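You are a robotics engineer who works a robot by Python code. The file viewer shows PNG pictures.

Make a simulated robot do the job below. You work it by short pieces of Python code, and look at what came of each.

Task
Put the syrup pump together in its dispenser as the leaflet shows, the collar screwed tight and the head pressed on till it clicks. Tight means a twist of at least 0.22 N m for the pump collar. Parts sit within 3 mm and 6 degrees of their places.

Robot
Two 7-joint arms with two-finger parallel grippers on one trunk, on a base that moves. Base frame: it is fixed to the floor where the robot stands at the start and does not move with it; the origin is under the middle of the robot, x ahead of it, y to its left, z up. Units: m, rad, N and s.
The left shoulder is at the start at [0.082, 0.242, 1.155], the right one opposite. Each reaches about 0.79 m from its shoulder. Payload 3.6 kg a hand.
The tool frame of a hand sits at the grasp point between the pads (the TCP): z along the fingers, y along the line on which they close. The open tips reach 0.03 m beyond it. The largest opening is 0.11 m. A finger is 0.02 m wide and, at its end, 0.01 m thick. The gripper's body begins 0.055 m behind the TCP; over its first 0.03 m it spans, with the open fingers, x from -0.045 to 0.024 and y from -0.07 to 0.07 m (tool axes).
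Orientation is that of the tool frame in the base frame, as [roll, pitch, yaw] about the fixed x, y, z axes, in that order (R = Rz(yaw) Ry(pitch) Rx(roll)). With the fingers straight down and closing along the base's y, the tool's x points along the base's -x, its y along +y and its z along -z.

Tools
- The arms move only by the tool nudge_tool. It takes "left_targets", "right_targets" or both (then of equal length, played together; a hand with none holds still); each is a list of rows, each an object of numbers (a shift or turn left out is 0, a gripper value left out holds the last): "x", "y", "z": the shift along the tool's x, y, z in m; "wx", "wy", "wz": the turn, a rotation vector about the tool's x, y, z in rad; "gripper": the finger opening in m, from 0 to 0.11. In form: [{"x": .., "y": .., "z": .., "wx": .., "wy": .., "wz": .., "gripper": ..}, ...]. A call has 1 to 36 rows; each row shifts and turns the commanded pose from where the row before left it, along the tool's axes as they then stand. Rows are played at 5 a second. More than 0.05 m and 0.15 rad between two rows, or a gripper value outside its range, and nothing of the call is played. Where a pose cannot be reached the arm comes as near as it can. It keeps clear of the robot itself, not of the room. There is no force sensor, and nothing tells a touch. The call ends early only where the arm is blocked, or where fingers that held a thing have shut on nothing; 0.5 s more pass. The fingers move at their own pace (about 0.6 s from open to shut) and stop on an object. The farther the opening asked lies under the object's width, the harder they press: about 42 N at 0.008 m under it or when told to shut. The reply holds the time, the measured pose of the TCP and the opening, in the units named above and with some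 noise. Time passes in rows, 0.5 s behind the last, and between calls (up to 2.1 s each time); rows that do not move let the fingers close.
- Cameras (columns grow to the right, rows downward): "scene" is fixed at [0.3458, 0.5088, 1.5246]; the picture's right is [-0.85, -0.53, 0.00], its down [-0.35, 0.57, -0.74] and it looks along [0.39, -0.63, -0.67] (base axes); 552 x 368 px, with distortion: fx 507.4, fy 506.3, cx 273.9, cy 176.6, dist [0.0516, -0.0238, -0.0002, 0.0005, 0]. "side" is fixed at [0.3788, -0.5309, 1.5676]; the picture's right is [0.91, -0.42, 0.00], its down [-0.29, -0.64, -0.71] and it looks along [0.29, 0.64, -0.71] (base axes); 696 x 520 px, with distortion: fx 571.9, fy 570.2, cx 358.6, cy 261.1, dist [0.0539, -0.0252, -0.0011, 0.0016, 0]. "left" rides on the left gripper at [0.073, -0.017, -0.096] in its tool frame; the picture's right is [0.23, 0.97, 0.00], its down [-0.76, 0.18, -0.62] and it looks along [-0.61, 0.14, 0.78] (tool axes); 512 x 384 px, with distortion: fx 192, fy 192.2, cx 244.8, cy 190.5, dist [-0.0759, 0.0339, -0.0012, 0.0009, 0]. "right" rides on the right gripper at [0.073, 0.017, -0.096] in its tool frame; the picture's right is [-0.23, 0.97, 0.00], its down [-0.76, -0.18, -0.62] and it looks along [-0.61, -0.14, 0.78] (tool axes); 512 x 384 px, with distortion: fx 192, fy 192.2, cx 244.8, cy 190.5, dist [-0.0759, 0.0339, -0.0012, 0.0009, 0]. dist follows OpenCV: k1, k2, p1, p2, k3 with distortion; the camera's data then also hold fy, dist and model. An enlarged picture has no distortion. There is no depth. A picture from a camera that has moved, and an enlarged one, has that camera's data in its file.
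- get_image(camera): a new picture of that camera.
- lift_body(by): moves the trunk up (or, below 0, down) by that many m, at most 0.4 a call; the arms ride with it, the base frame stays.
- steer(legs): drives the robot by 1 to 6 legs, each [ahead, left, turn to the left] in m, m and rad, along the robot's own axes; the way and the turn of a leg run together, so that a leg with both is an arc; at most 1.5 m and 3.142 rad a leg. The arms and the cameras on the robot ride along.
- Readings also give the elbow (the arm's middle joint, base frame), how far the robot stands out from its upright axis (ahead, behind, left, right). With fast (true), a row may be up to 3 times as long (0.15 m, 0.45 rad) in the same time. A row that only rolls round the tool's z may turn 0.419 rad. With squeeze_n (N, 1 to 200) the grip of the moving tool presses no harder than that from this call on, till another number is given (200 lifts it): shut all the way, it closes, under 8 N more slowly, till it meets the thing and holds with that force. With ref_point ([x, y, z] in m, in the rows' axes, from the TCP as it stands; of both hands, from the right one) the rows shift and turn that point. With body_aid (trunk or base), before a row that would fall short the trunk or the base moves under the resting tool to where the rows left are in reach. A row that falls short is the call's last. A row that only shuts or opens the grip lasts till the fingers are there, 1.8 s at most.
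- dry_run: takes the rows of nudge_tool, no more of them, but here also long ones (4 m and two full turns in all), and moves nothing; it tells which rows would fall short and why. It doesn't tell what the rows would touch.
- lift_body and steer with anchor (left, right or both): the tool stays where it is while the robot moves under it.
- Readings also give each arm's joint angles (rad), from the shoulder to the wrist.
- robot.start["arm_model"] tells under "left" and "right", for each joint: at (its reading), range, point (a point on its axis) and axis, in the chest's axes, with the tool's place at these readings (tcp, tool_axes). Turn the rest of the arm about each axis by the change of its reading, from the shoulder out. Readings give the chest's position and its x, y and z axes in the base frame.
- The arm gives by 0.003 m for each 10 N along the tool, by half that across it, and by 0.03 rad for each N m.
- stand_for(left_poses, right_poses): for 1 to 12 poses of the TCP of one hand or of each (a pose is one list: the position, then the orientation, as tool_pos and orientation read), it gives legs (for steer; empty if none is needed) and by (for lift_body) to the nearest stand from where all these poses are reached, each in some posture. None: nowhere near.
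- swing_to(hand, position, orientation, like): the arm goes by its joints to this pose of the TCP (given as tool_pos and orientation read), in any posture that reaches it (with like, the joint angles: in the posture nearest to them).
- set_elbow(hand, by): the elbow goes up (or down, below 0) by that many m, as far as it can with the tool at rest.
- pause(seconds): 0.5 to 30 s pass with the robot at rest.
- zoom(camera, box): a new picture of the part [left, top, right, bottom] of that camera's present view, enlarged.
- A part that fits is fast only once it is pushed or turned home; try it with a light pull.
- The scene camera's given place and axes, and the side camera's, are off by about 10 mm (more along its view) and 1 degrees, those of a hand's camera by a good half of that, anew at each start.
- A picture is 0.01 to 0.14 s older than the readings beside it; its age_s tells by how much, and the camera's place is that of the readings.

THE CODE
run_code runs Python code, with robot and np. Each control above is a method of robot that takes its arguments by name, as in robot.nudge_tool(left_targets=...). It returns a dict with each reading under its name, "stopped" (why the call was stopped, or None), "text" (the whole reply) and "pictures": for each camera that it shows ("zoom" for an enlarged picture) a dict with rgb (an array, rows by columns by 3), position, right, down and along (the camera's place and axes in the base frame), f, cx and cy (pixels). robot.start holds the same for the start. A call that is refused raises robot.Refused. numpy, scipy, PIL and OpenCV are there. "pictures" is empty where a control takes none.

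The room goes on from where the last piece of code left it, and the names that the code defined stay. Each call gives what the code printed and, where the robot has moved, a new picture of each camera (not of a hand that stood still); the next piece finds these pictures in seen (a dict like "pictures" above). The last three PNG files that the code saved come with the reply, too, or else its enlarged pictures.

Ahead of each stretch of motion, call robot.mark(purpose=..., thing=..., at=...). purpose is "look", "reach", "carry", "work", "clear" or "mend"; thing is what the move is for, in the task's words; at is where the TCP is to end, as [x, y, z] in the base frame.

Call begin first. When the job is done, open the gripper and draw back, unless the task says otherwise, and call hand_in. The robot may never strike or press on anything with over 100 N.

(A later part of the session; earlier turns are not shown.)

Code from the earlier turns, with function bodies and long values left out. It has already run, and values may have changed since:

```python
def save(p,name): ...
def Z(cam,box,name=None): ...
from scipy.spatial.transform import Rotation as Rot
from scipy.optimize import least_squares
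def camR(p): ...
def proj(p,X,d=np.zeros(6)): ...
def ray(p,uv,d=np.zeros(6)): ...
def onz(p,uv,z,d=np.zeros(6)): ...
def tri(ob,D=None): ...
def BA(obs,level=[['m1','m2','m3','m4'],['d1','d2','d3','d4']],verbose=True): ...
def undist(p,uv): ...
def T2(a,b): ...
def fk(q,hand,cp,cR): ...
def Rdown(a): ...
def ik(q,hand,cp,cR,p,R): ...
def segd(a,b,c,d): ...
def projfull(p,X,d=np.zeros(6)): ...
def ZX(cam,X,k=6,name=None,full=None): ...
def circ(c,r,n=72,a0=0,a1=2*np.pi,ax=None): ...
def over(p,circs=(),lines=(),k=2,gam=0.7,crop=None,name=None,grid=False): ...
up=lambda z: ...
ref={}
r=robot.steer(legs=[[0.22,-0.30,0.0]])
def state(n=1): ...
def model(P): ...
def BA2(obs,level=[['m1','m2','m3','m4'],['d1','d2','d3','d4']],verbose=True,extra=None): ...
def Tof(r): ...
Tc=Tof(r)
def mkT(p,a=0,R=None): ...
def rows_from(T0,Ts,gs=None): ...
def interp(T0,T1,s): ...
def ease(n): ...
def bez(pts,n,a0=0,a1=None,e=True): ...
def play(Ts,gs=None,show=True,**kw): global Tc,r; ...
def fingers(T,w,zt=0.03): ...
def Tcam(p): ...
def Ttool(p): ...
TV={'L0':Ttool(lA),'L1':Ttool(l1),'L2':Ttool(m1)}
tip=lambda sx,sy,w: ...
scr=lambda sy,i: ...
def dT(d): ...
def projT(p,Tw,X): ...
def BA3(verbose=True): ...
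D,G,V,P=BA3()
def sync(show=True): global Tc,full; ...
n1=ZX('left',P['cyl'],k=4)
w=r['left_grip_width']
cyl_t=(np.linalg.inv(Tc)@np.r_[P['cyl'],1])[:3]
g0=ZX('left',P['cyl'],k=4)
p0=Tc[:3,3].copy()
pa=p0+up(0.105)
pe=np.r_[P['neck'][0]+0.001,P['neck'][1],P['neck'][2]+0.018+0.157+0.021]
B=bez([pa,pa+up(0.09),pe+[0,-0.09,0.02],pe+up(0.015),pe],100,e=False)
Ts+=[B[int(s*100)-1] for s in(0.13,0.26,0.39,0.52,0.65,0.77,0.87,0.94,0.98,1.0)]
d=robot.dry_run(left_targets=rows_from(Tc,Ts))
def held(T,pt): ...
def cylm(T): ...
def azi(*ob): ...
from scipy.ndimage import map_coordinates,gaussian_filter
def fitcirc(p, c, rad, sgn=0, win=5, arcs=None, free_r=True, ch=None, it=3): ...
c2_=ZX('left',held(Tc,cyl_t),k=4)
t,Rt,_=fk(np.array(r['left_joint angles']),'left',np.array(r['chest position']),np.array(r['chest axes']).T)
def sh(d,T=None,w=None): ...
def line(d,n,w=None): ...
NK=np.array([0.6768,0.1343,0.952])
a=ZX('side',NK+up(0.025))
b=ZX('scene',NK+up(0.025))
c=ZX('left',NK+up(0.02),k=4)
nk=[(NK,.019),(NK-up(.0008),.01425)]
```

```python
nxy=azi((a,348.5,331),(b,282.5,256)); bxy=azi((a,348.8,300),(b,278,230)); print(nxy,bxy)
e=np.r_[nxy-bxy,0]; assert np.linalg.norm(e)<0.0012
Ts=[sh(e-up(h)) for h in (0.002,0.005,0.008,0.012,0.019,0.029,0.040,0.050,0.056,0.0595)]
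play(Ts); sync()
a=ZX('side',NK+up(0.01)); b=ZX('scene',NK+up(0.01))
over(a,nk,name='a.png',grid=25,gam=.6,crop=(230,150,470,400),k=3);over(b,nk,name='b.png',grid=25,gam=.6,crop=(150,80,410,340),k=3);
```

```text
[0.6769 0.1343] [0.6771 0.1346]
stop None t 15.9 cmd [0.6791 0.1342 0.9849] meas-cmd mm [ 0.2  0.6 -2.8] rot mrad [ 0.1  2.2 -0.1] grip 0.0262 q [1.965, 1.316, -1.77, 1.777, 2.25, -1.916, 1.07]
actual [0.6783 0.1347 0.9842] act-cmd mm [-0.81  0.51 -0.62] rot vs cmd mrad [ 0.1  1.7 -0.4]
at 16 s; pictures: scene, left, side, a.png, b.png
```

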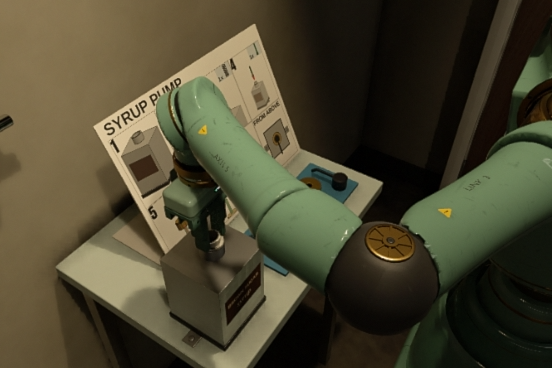

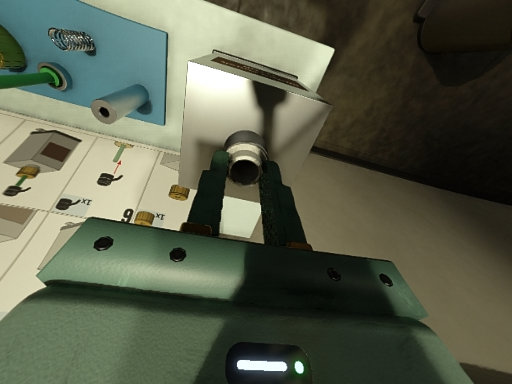

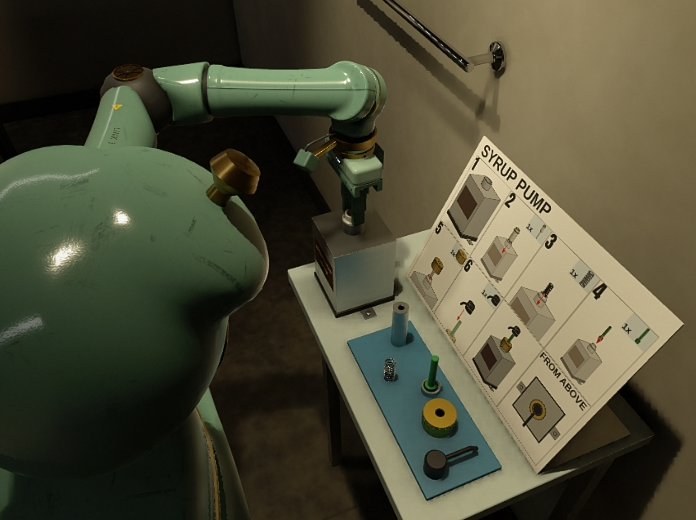

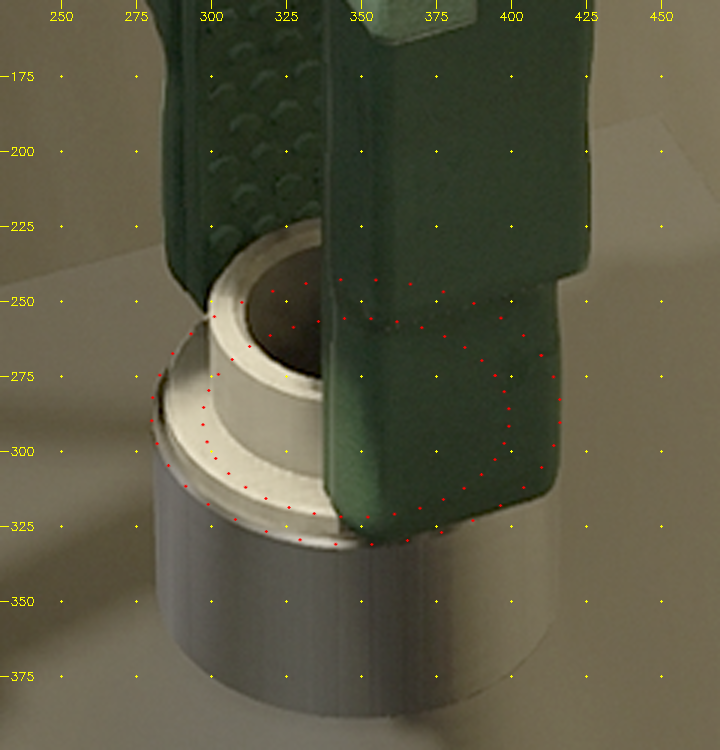

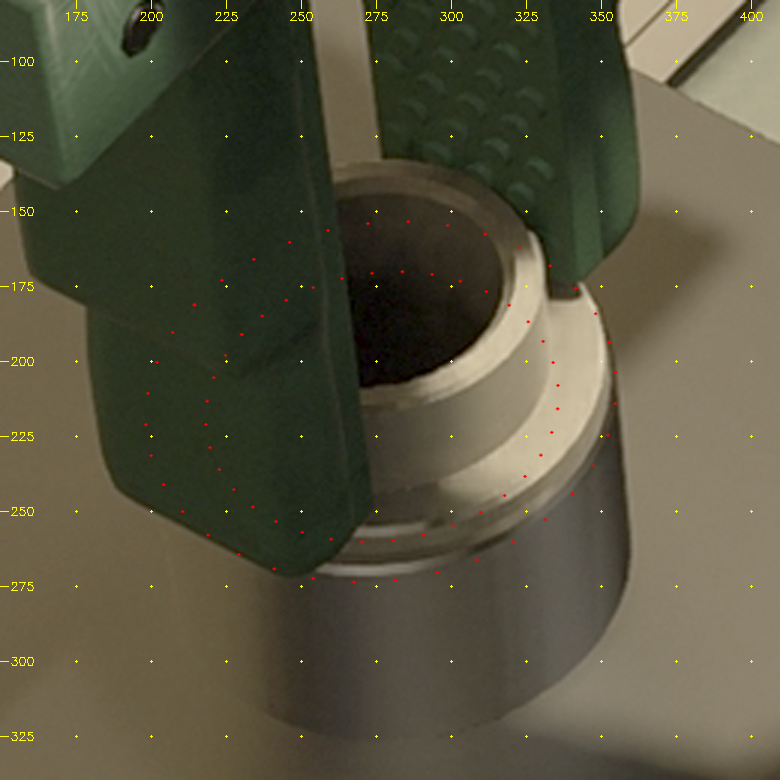

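```python
T_seat=Tc.copy()
robot.mark(purpose='clear',thing='pump cylinder',at=list(Tc[:3,3]))
play([Tc.copy()],[0.04],show=False)
robot.mark(purpose='reach',thing='spring',at=list(P['spr']+up(0.019)))
p0=Tc[:3,3].copy(); p1=P['spr']+up(0.042)+[0.0008,0,0]
Ts=bez([p0,p0+up(0.075),np.r_[p1[:2],1.04],p1],12); print(np.array([T[:3,3] for T in Ts]))
play(Ts,[None]*6+[0.036]*6); sync()
FL=fingers(Tc,r['left_grip_width'],0.0293)
a=ZX('side',P['spr']+up(0.01)); c=ZX('left',P['spr']+up(0.005),k=4); c2_=ZX('left',P['pis']-up(0.02),k=2.5)
over(a,model(P),FL,name='a.png',grid=25,gam=.5,crop=(200,100,520,420),k=3);over(c,model(P),FL,name='b.png',grid=50);over(c2_,model(P),FL,name='c.png',grid=50);
```

```text
[[ 0.6779  0.1323  0.9975]
 [ 0.6759  0.1195  1.0134]
 [ 0.6721  0.0955  1.0237]
 [ 0.6674  0.0651  1.0259]
 [ 0.6622  0.0322  1.02  ]
 [ 0.6572  0.      1.0064]
 [ 0.6527 -0.0283  0.9858]
 [ 0.6493 -0.05    0.9601]
 [ 0.6471 -0.064   0.9327]
 [ 0.646  -0.0713  0.9071]
 [ 0.6456 -0.074   0.8865]
 [ 0.6455 -0.0744  0.873 ]]
stop None t 19.5 cmd [ 0.6455 -0.0744  0.873 ] meas-cmd mm [-0.1  0.8 -0.3] rot mrad [-0.6 -0.   3.6] grip 0.0357 q [1.703, 0.92, -1.84, 2.072, 1.864, -1.573, 1.641]
actual [ 0.6466 -0.0738  0.8722] act-cmd mm [ 1.13  0.6  -0.82] rot vs cmd mrad [ 0.9 -1.1 -0.2]
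at 19 s; pictures: scene, left, side, a.png, b.png, c.png
```

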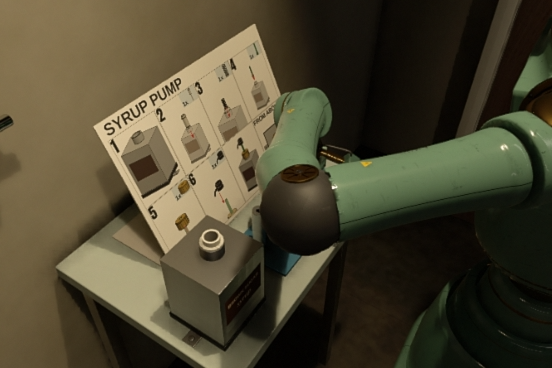

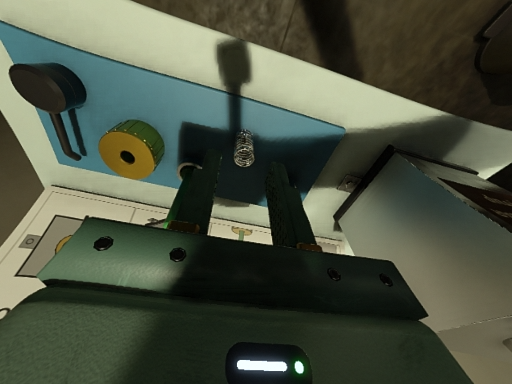

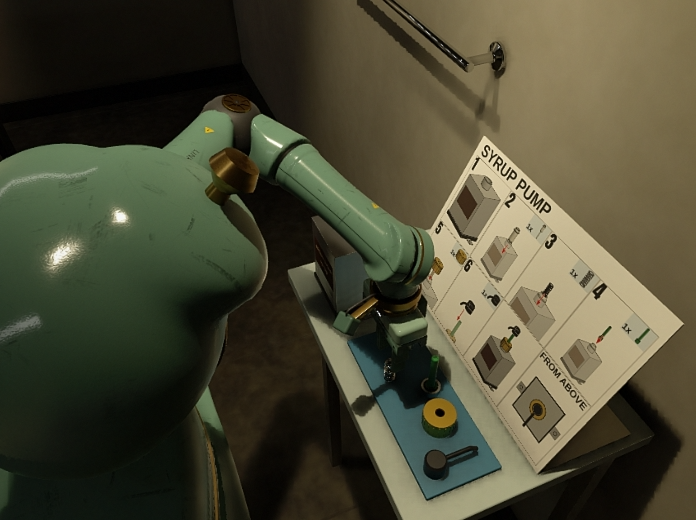

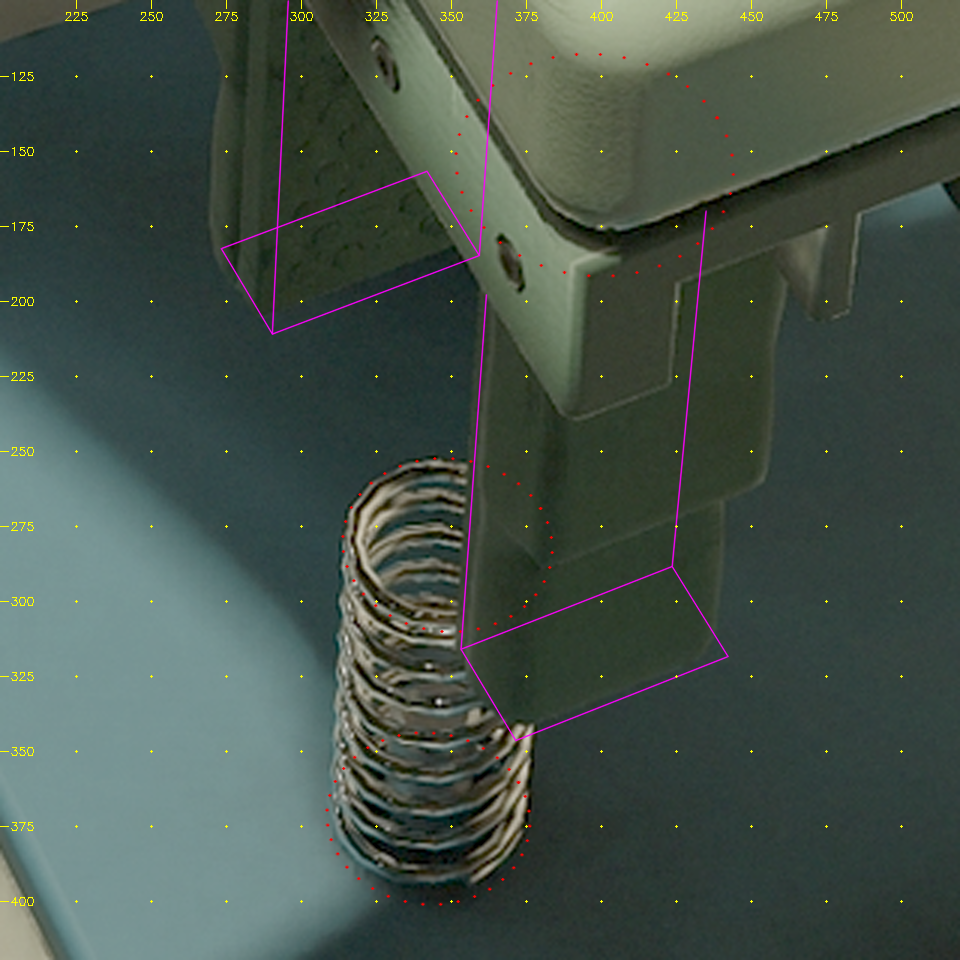

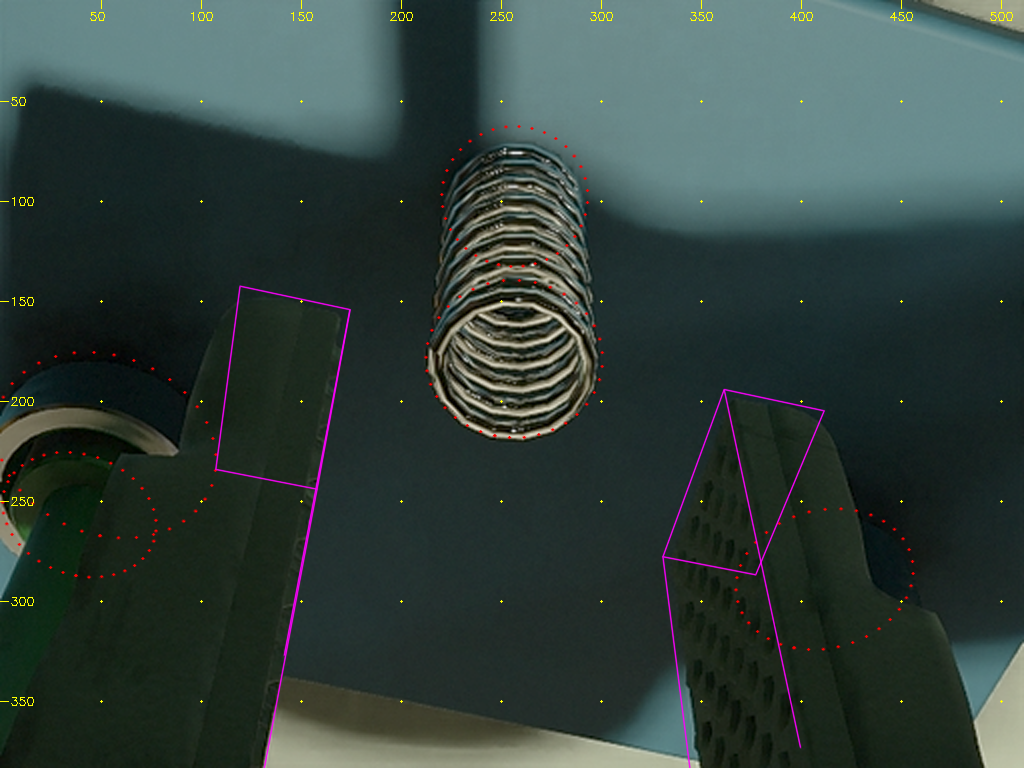

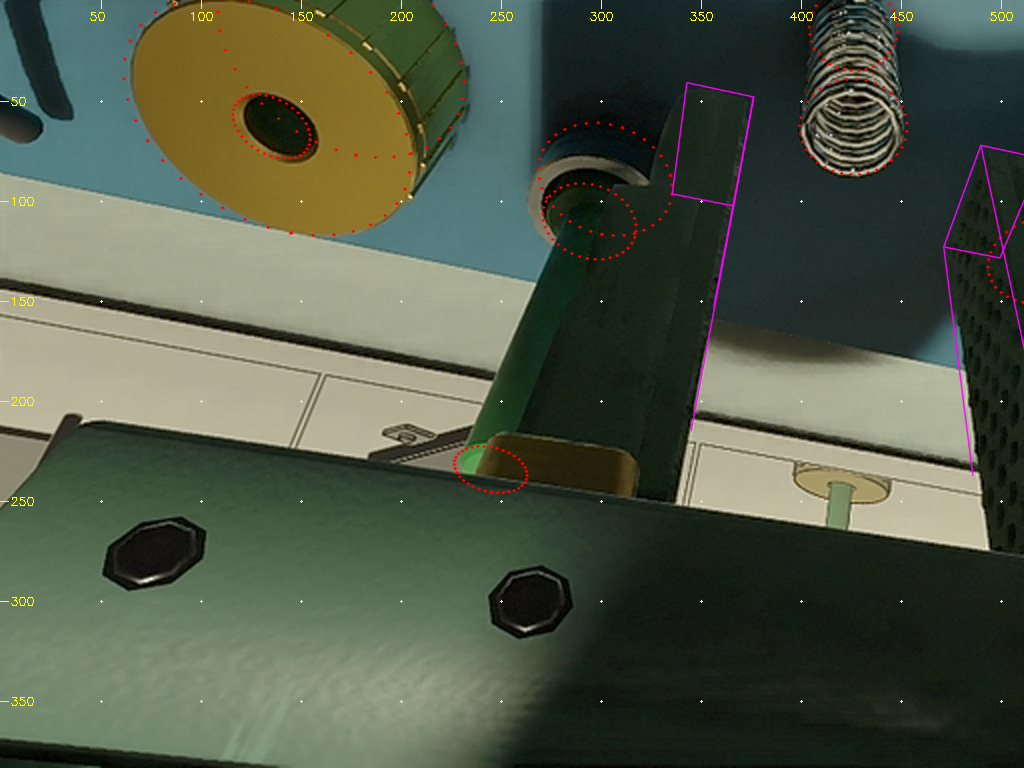

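```python
ref['cylseat','scene']=ZX('scene',NK+up(0.012))
Ts=line([-0.0007,-0.0006,-0.0222],4)
play(Ts+[Ts[-1]],[0.034,0.032,0.03,0.03,0.0],squeeze_n=14); sync()
FL=fingers(Tc,r['left_grip_width'],0.0293)
a=ZX('side',P['spr']); c=ZX('left',P['spr']-up(0.005),k=4)
over(a,model(P),name='a.png',grid=25,gam=.5,crop=(200,100,520,420),k=3);over(c,model(P),name='b.png',grid=50);over(ref['cylseat','scene'],nk,name='c.png',grid=50);
```

```text
stop None t 22.0 cmd [ 0.6459 -0.0744  0.85  ] meas-cmd mm [-1.8  0.3  0.8] rot mrad [-2.4  5.1  0.8] grip 0.0168 q [1.649, 0.908, -1.847, 2.047, 1.803, -1.532, 1.627]
actual [ 0.6466 -0.0745  0.8507] act-cmd mm [ 0.7  -0.02  0.66] rot vs cmd mrad [-3.2  4.   1.1]
at 22 s; pictures: scene, left, side, a.png, b.png, c.png
```

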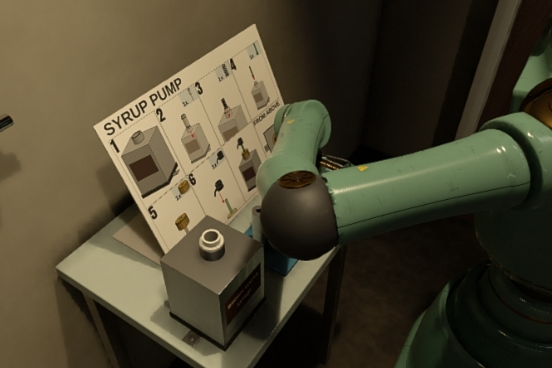

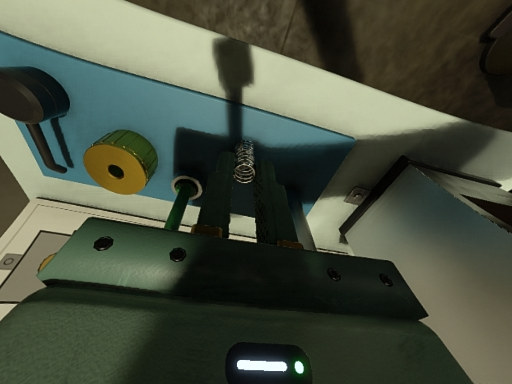

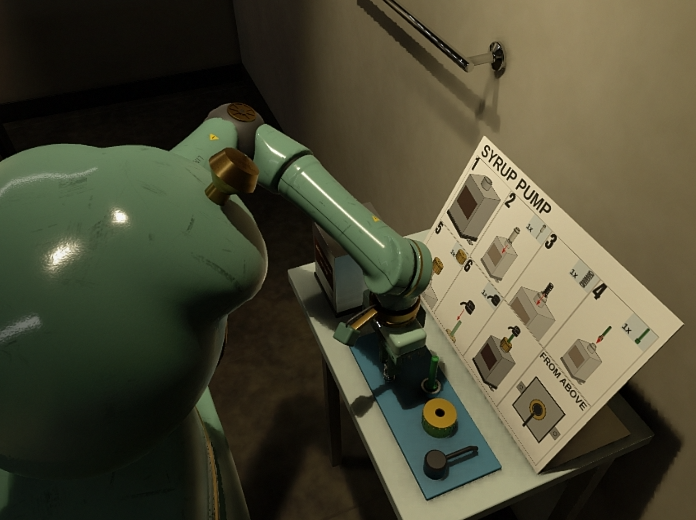

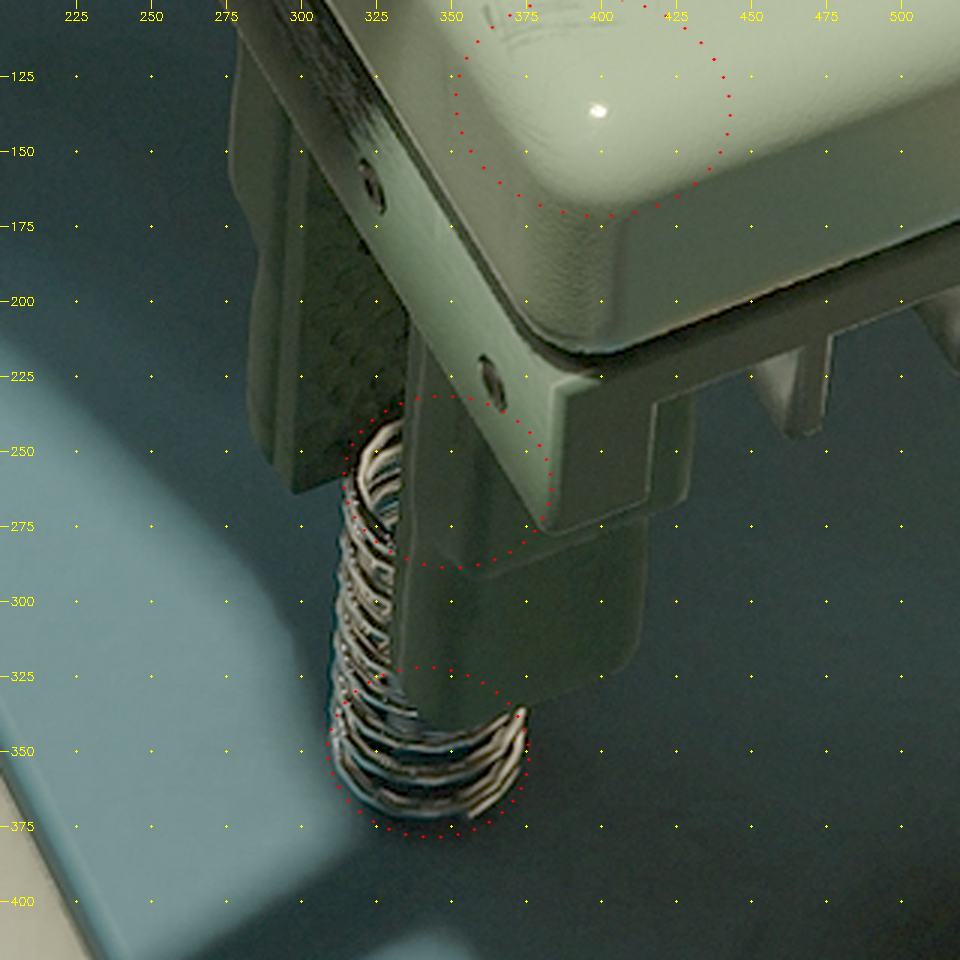

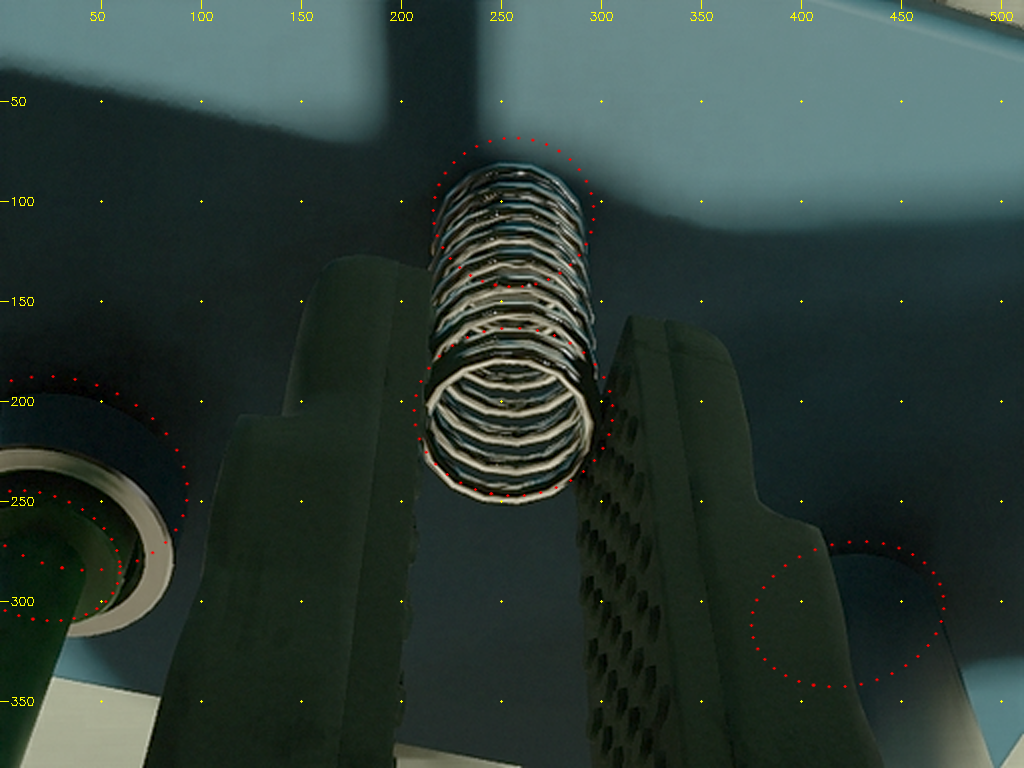

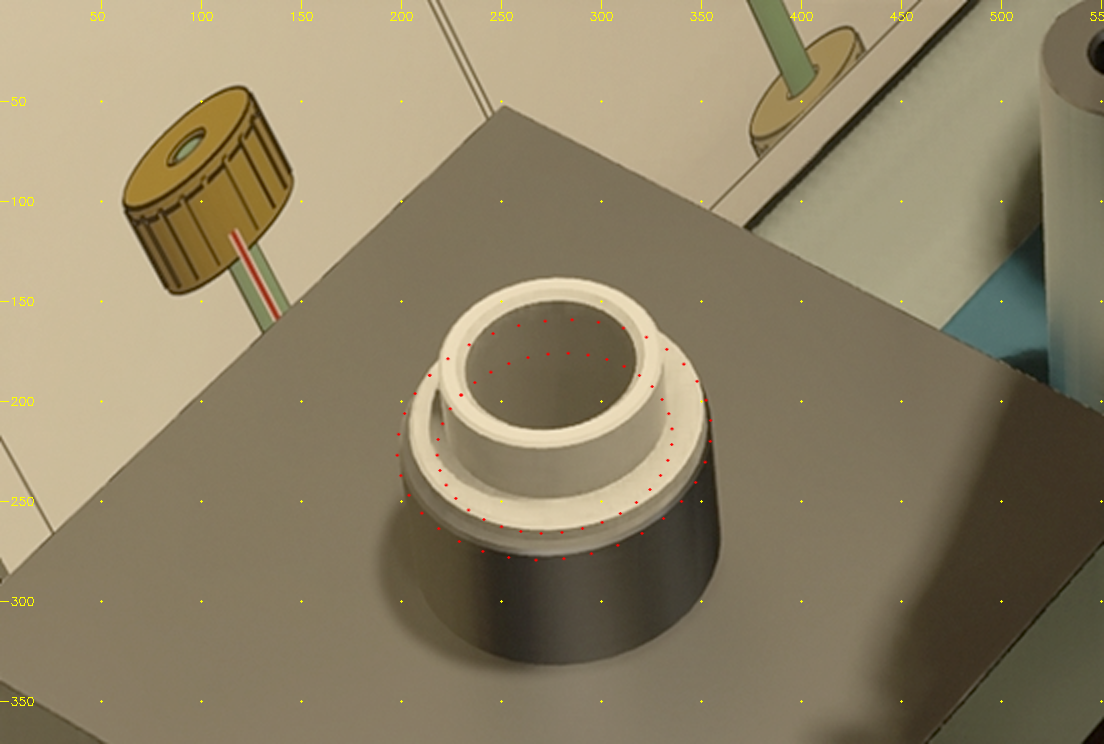

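```python
CT=NK+up(0.012)
def carry(p0,h,ctrl,n,a0=0,a1=0):
    pa=p0+up(h); B=np.array([T[:3,3] for T in bez([pa]+ctrl,300,e=False)])
    Q=np.vstack([np.linspace(p0,pa,30),B]); L=np.r_[0,np.cumsum(np.linalg.norm(np.diff(Q,axis=0),axis=1))]
    s=np.arange(1,n+1)/n; s=0.15*s+0.85*(3*s*s-2*s**3); out=[]
    for x in s*L[-1]:
        f=np.clip((x-h)/(L[-1]-h),0,1)
        out.append(mkT([np.interp(x,L,Q[:,k]) for k in range(3)],a0+(a1-a0)*f))
    return out
def clear(Ts,below,rad,top=0.964):
    Q=np.array([T[:3,3] for T in Ts]); Q=np.vstack([np.linspace(Q[i],Q[i+1],10) for i in range(len(Q)-1)]); z=Q[:,2]-below
    o={}
    for nm,cxy,rr,zt in [('box',NK[:2],.075,.93),('neck',NK[:2],.022,top),('holder',P['cyl'][:2],.014,.88)]:
        m=np.linalg.norm(Q[:,:2]-cxy,axis=1)<rr+rad
        if m.any(): o[nm]=round(float((z[m]-zt).min()),4)
    return o
robot.mark(purpose='carry',thing='spring',at=list(CT+up(0.031)))
p0=Tc[:3,3].copy(); pe=np.array([0.6783,0.1344,1.0335])
Ts=carry(p0,0.04,[p0+up(0.24),pe+[0,-0.015,0.055],pe],16); print(clear(Ts,.0605,.01)); print(np.array([T[:3,3] for T in Ts]))
play(Ts); sync()
a=ZX('side',CT+up(0.02)); b=ZX('scene',CT+up(0.02)); c=ZX('left',CT+up(0.02),k=4)
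ck=[(CT,.0135),(CT-up(.0008),.0103),(CT+up(0.009),.0088),(CT+up(0.03),.0088)]
over(a,ck,name='a.png',grid=25,gam=.6,crop=(250,130,450,400),k=4);over(b,ck,name='b.png',grid=25,gam=.6,crop=(170,50,390,320),k=4);over(c,ck[:2],name='c.png',grid=50);
```

```text
{'box': 0.043, 'neck': 0.009}
[[ 0.6466 -0.0745  0.8577]
 [ 0.6466 -0.0745  0.8713]
 [ 0.6466 -0.0745  0.8904]
 [ 0.6468 -0.0735  0.9141]
 [ 0.6474 -0.0697  0.9413]
 [ 0.6487 -0.0616  0.9704]
 [ 0.651  -0.0477  0.9993]
 [ 0.6542 -0.0275  1.0251]
 [ 0.6583 -0.0018  1.0454]
 [ 0.6629  0.027   1.0586]
 [ 0.6674  0.0563  1.0648]
 [ 0.6716  0.0834  1.0646]
 [ 0.6749  0.1062  1.0592]
 [ 0.6772  0.1228  1.0501]
 [ 0.6781  0.1317  1.04  ]
 [ 0.6783  0.1344  1.0335]]
stop None t 25.7 cmd [0.6783 0.1344 1.0335] meas-cmd mm [-2.7 -0.3  0.5] rot mrad [ 3.6 -3.   0.4] grip 0.0168 q [2.063, 1.307, -1.735, 1.77, 2.388, -2.091, 1.173]
actual [0.6761 0.134  1.0345] act-cmd mm [-2.22 -0.42  0.97] rot vs cmd mrad [ 2.7 -5.8 -1.1]
at 26 s; pictures: scene, left, side, a.png, b.png, c.png
```

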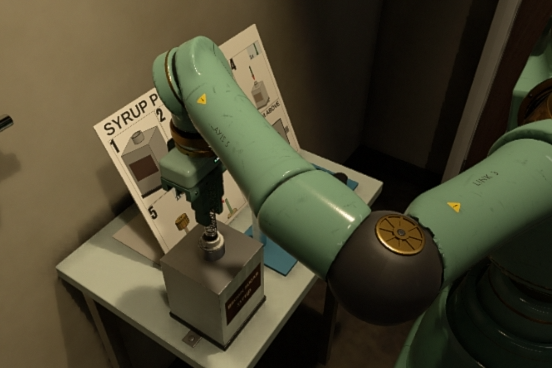

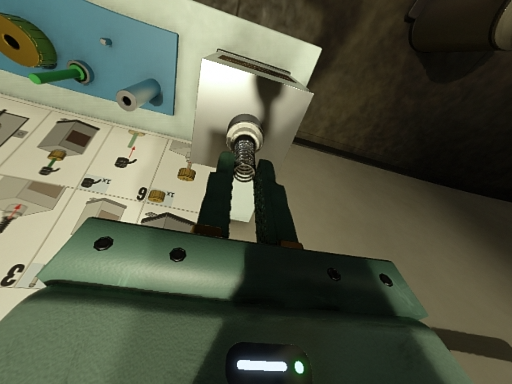

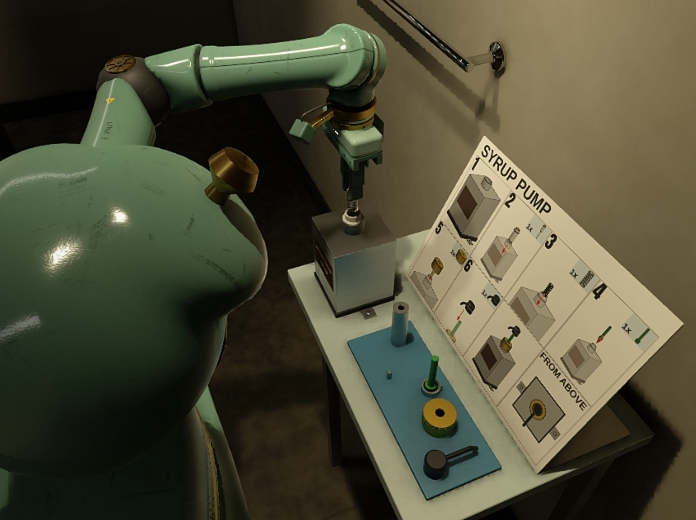

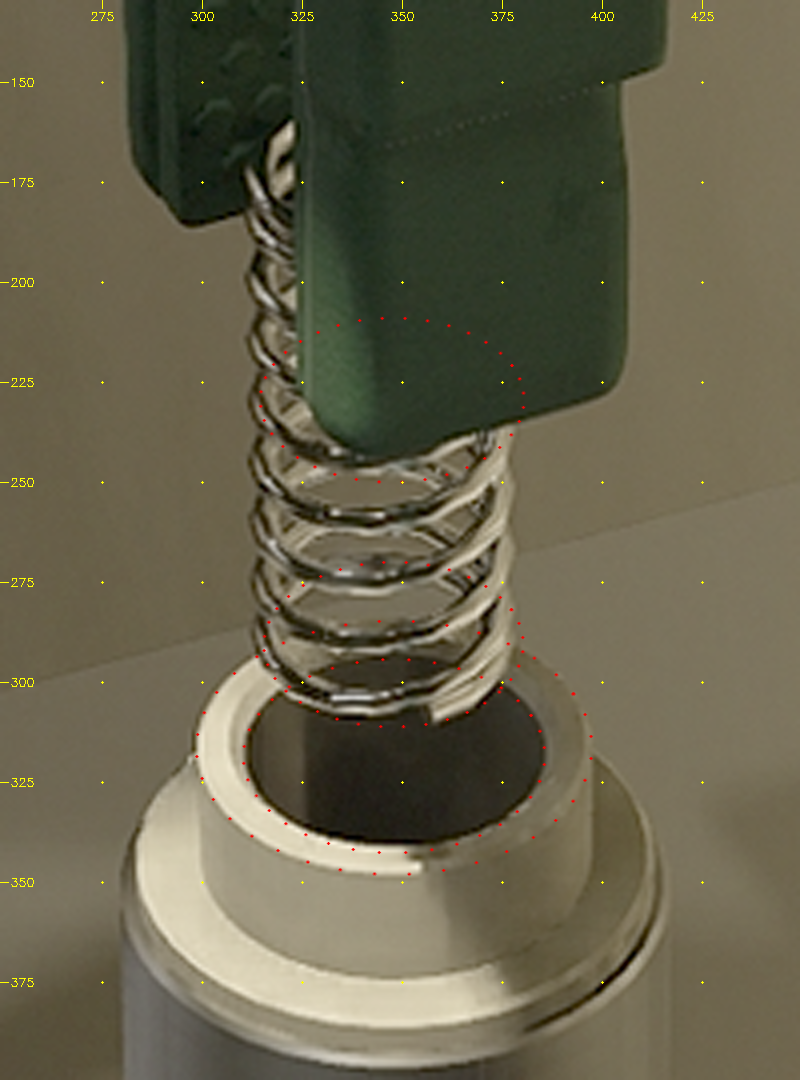

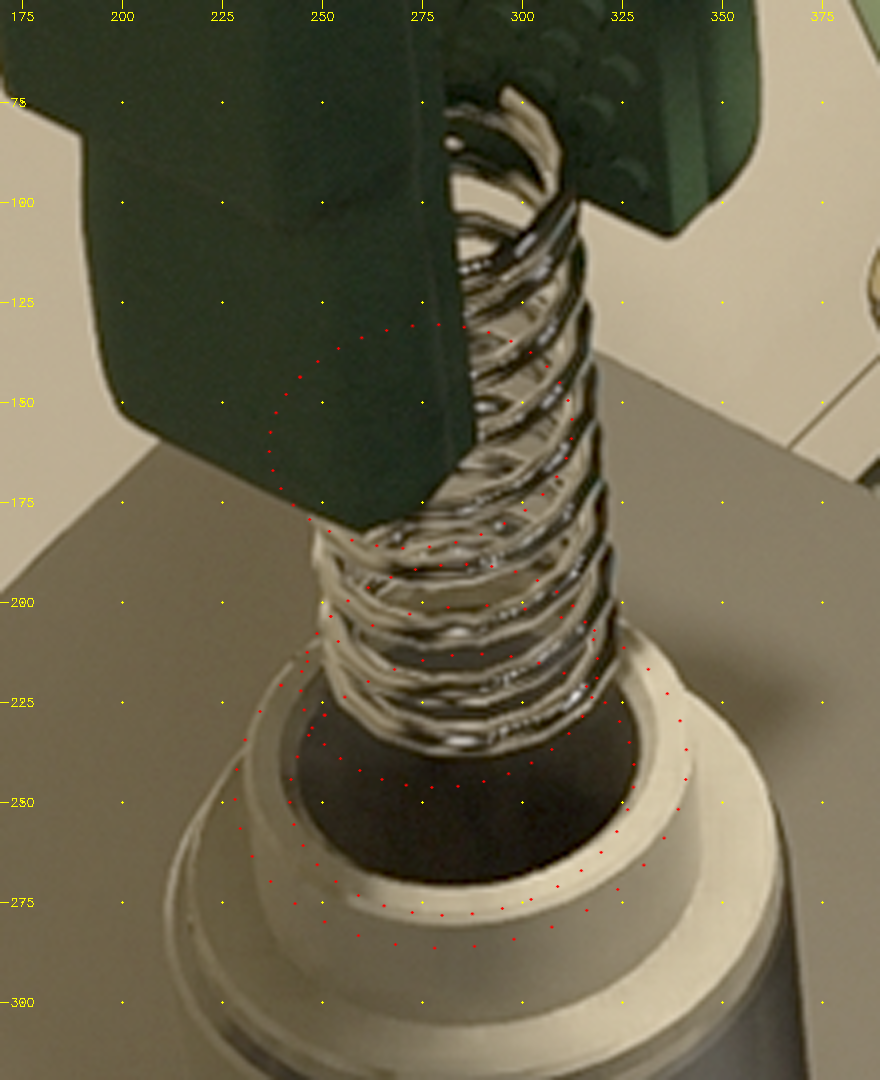

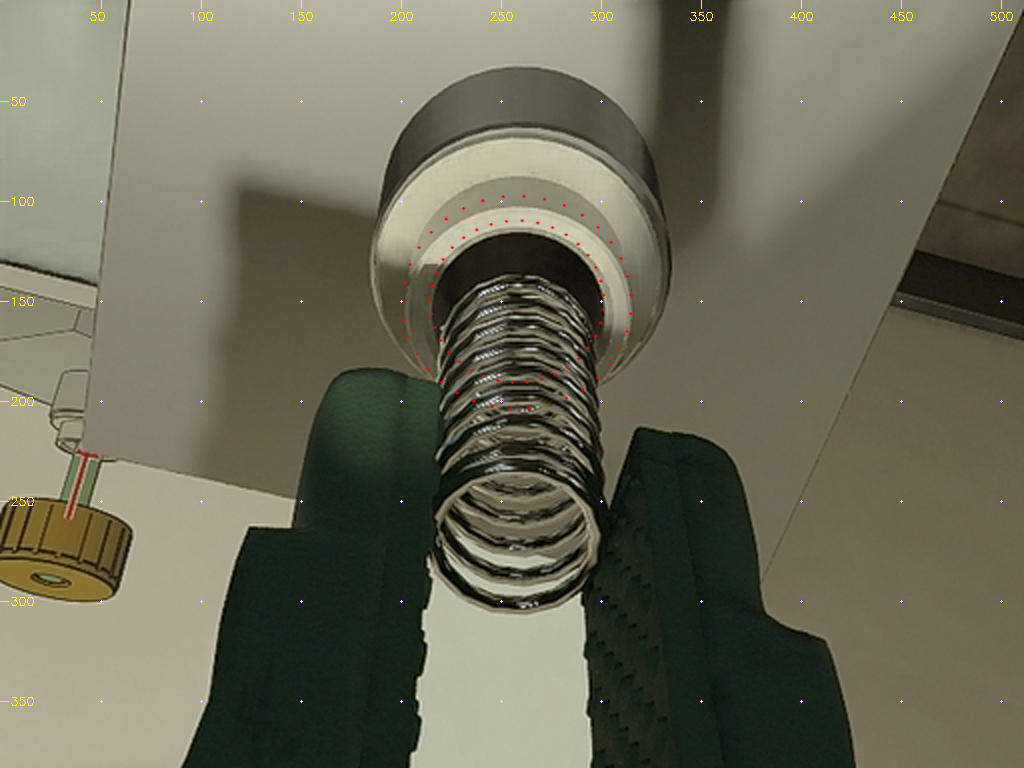

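```python
nxy=azi((a,348.2,315),(b,286.7,238)); bxy=azi((a,345.5,280),(b,286,200)); print(nxy,bxy, tri([(a,348.2,315),(b,286.7,238)],D))
e=np.r_[nxy-bxy,0]; assert np.linalg.norm(e)<0.002
Ts=[sh(e-up(h)) for h in (0.002,0.005,0.009,0.014,0.021,0.028,0.034,0.0372)]
play(Ts); sync()
a=ZX('side',CT+up(0.01)); b=ZX('scene',CT+up(0.01)); c=ZX('left',CT+up(0.005),k=4)
over(a,name='a.png',grid=25,gam=.6,crop=(250,130,450,400),k=3);over(b,name='b.png',grid=25,gam=.6,crop=(170,50,390,320),k=3);over(c,name='c.png',k=1.5);
```

```text
[0.6766 0.1337] [0.6757 0.1333] [0.6766 0.1335 0.9651]
stop None t 27.8 cmd [0.677  0.1343 0.9973] meas-cmd mm [-0.4 -0.6 -0.2] rot mrad [0.9 2.8 2.7] grip 0.0168 q [1.969, 1.321, -1.737, 1.785, 2.272, -1.963, 1.103]
actual [0.6764 0.1339 0.9964] act-cmd mm [-0.53 -0.45 -0.91] rot vs cmd mrad [-0.4  1.5  0.2]
at 28 s; pictures: scene, left, side, a.png, b.png, c.png
```

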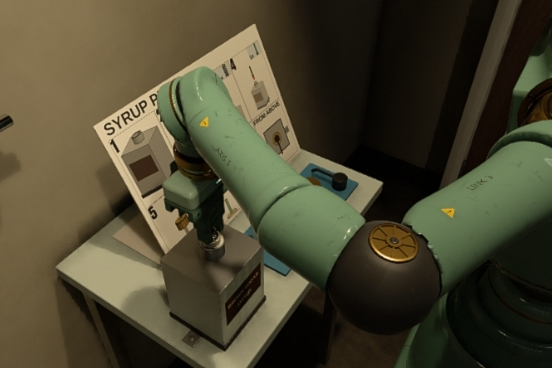

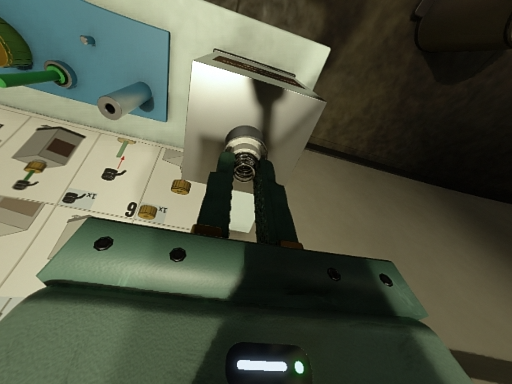

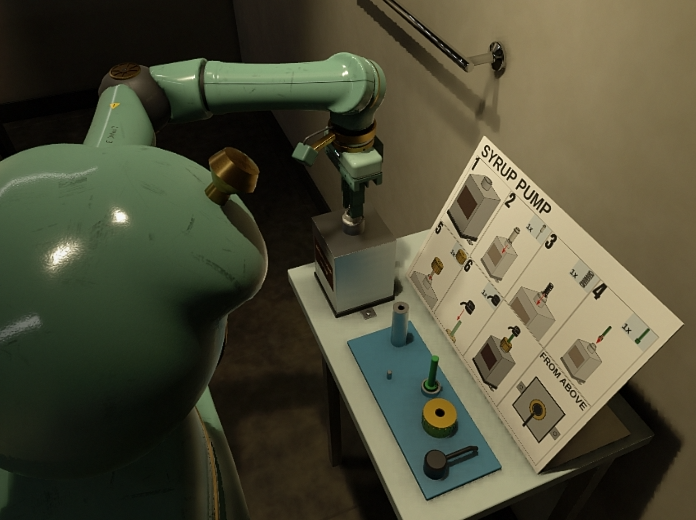

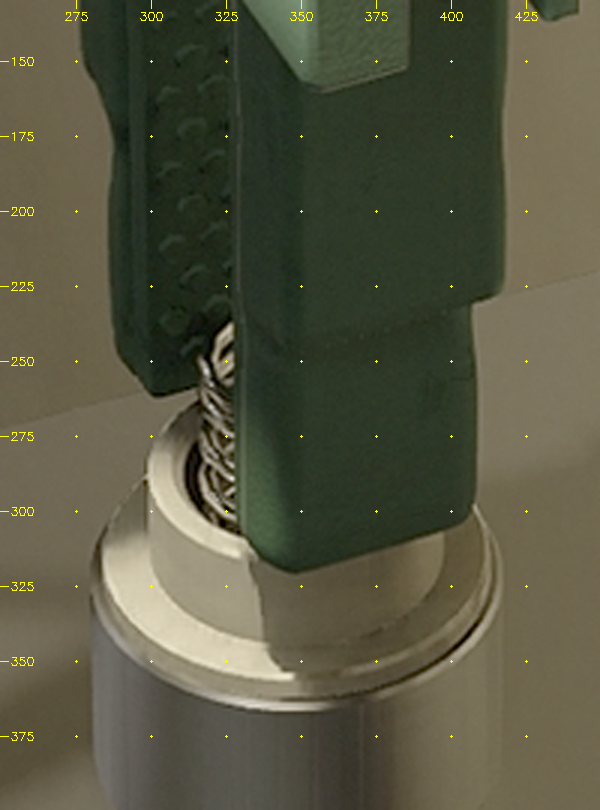

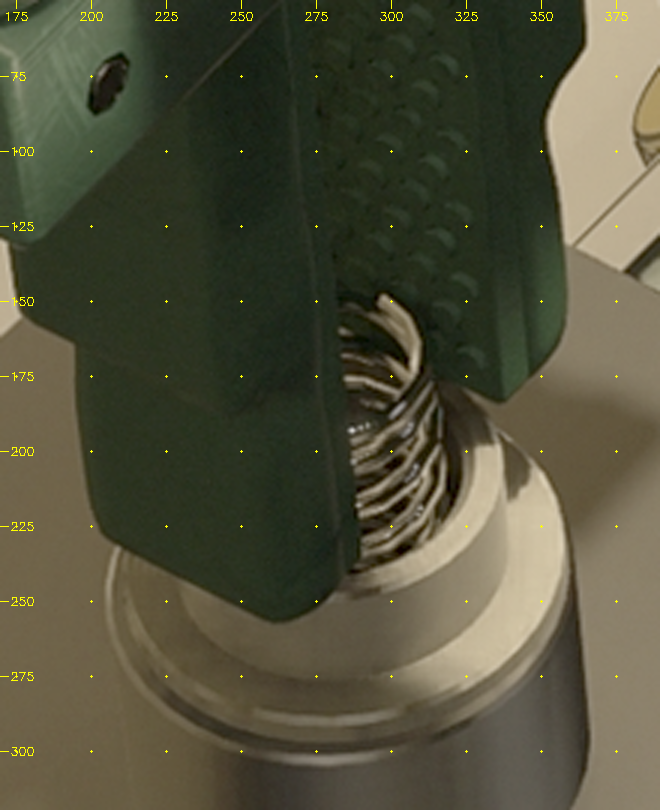

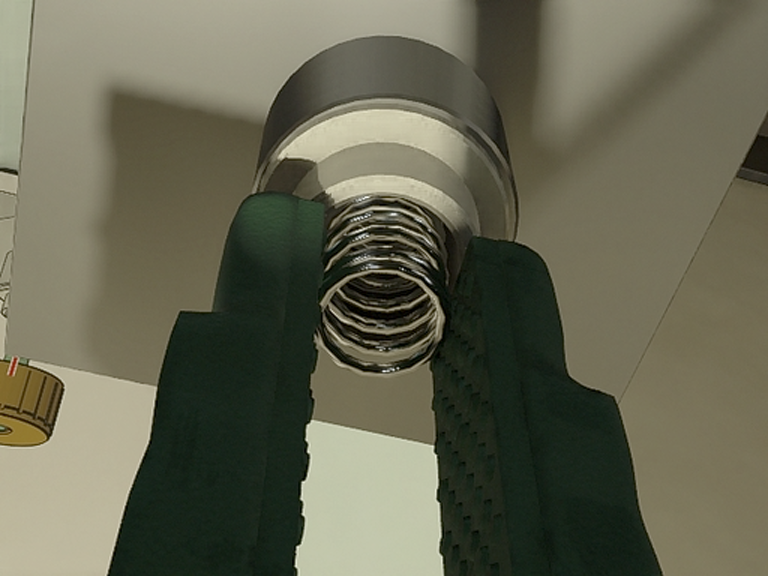

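```python
CT=np.array([0.6766,0.1336,0.9652])
robot.mark(purpose='clear',thing='spring',at=list(Tc[:3,3]))
play([Tc.copy()],[0.03],show=False)
c=ZX('left',CT,k=5); over(c,name='c.png',k=1.5,gam=.5)
sp_in=[ZX('side',CT),ZX('scene',CT)]
over(sp_in[1],name='b.png',k=1.5,gam=.5);
```

```text
at 28 s; pictures: scene, left, side, c.png, b.png
```

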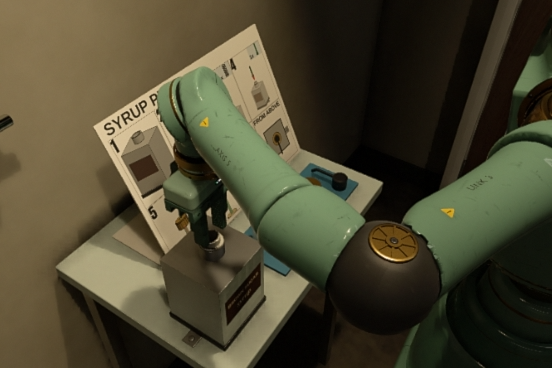

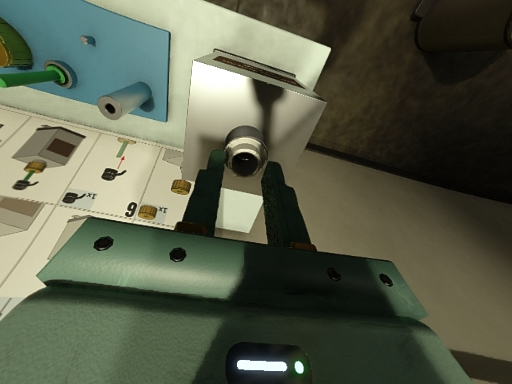

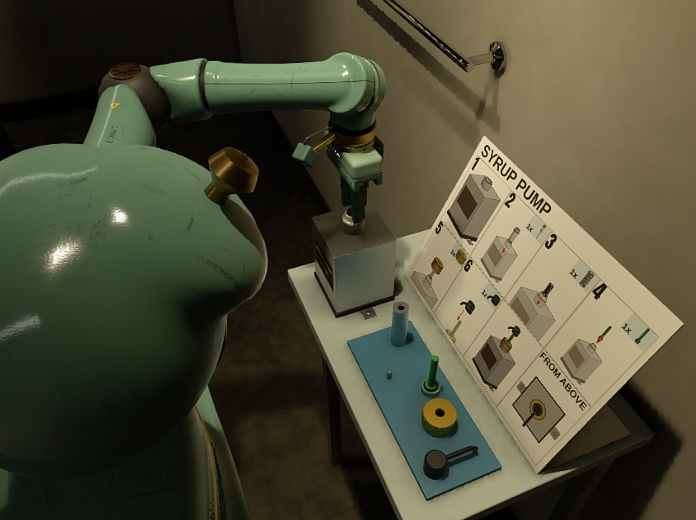

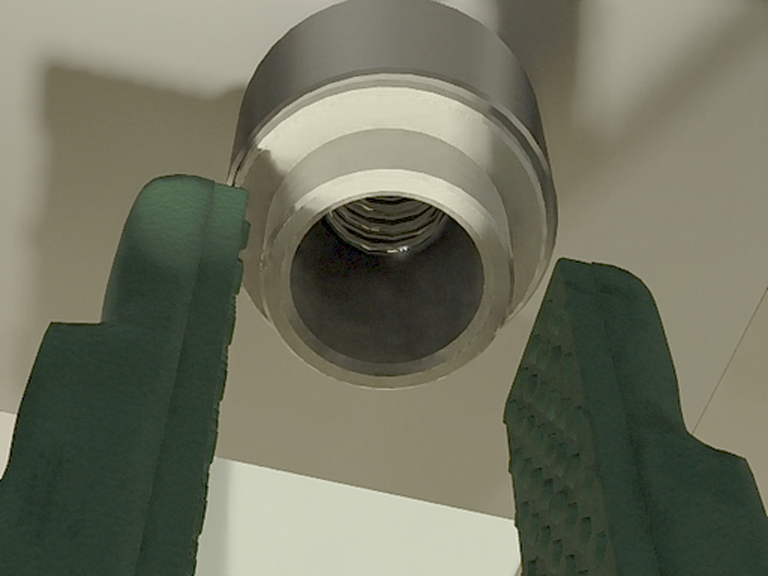

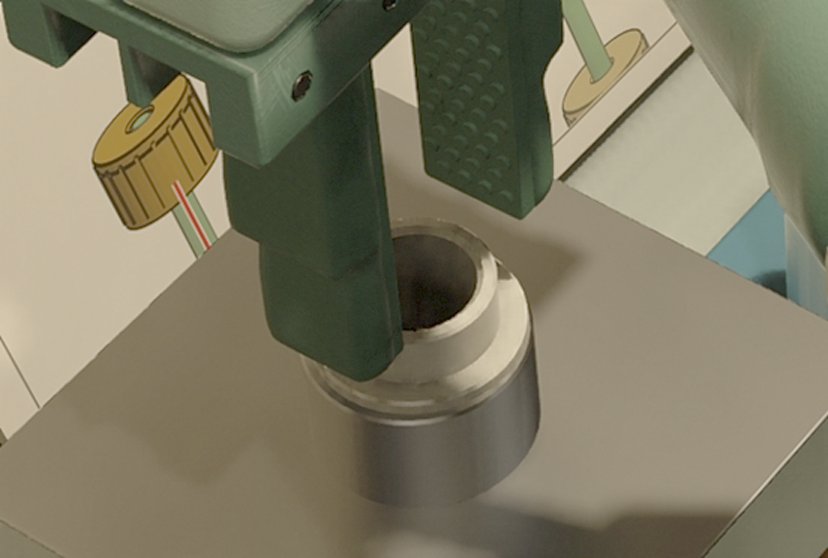

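```python
fc,_=fitcirc(c,CT-up(.0008),.0103,+1,win=8); print(fc,_)
for h in (0.018,0.02,0.022,0.024,0.026):
    U=projfull(c,circ(np.r_[fc[:2]/1e3,CT[2]-h],.0088),D['left']); print(h,U[:,1].max(),254/1.5)
robot.mark(purpose='reach',thing='piston',at=list(P['pis']+up(0.009)))
p0=Tc[:3,3].copy(); p1=P['pis']+up(0.040)+[0.0003,0,0]
Ts=bez([p0,p0+[0,-0.01,0.05],np.r_[p1[:2],1.03],p1],11); print(clear(Ts,.03,.03))
play(Ts); sync()
FL=fingers(Tc,r['left_grip_width'],0.0293)
a=ZX('side',P['pis']+up(0.01)); c=ZX('left',P['pis']-up(0.005),k=4); c2_=ZX('left',(P['col']+P['head'])/2,k=2.5)
print('stem top',fitcirc(c,P['pis']-up(.0004),.0055,0,win=9,ch=[-1,2,-1]))
over(a,model(P),FL,name='a.png',grid=25,gam=.5,crop=(200,100,520,420),k=3);over(c,model(P),FL,name='b.png',grid=50);over(c2_,model(P),FL,name='c.png',grid=50);
```

```text
[676.19 133.75  10.13] 0.1
0.018 180.7807583637715 169.33333333333334
0.02 175.00831873827514 169.33333333333334
0.022 169.3419409426438 169.33333333333334
0.024 163.77872844388247 169.33333333333334
0.026 158.31588922937175 169.33333333333334
{'box': 0.0483, 'neck': 0.0143, 'holder': 0.0868}
stop None t 31.5 cmd [ 0.6932 -0.1211  0.9141] meas-cmd mm [-0.1 -0.4  1.1] rot mrad [-1.6  4.  -0.6] grip 0.0301 q [1.813, 0.726, -1.812, 1.89, 2.051, -1.637, 1.649]
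actual [ 0.6935 -0.1205  0.9156] act-cmd mm [0.27 0.56 1.46] rot vs cmd mrad [-0.8  4.4 -0.3]
stem top (array([ 694.03, -120.59,    5.48]), 0.11)
at 32 s; pictures: scene, left, side, a.png, b.png, c.png
```

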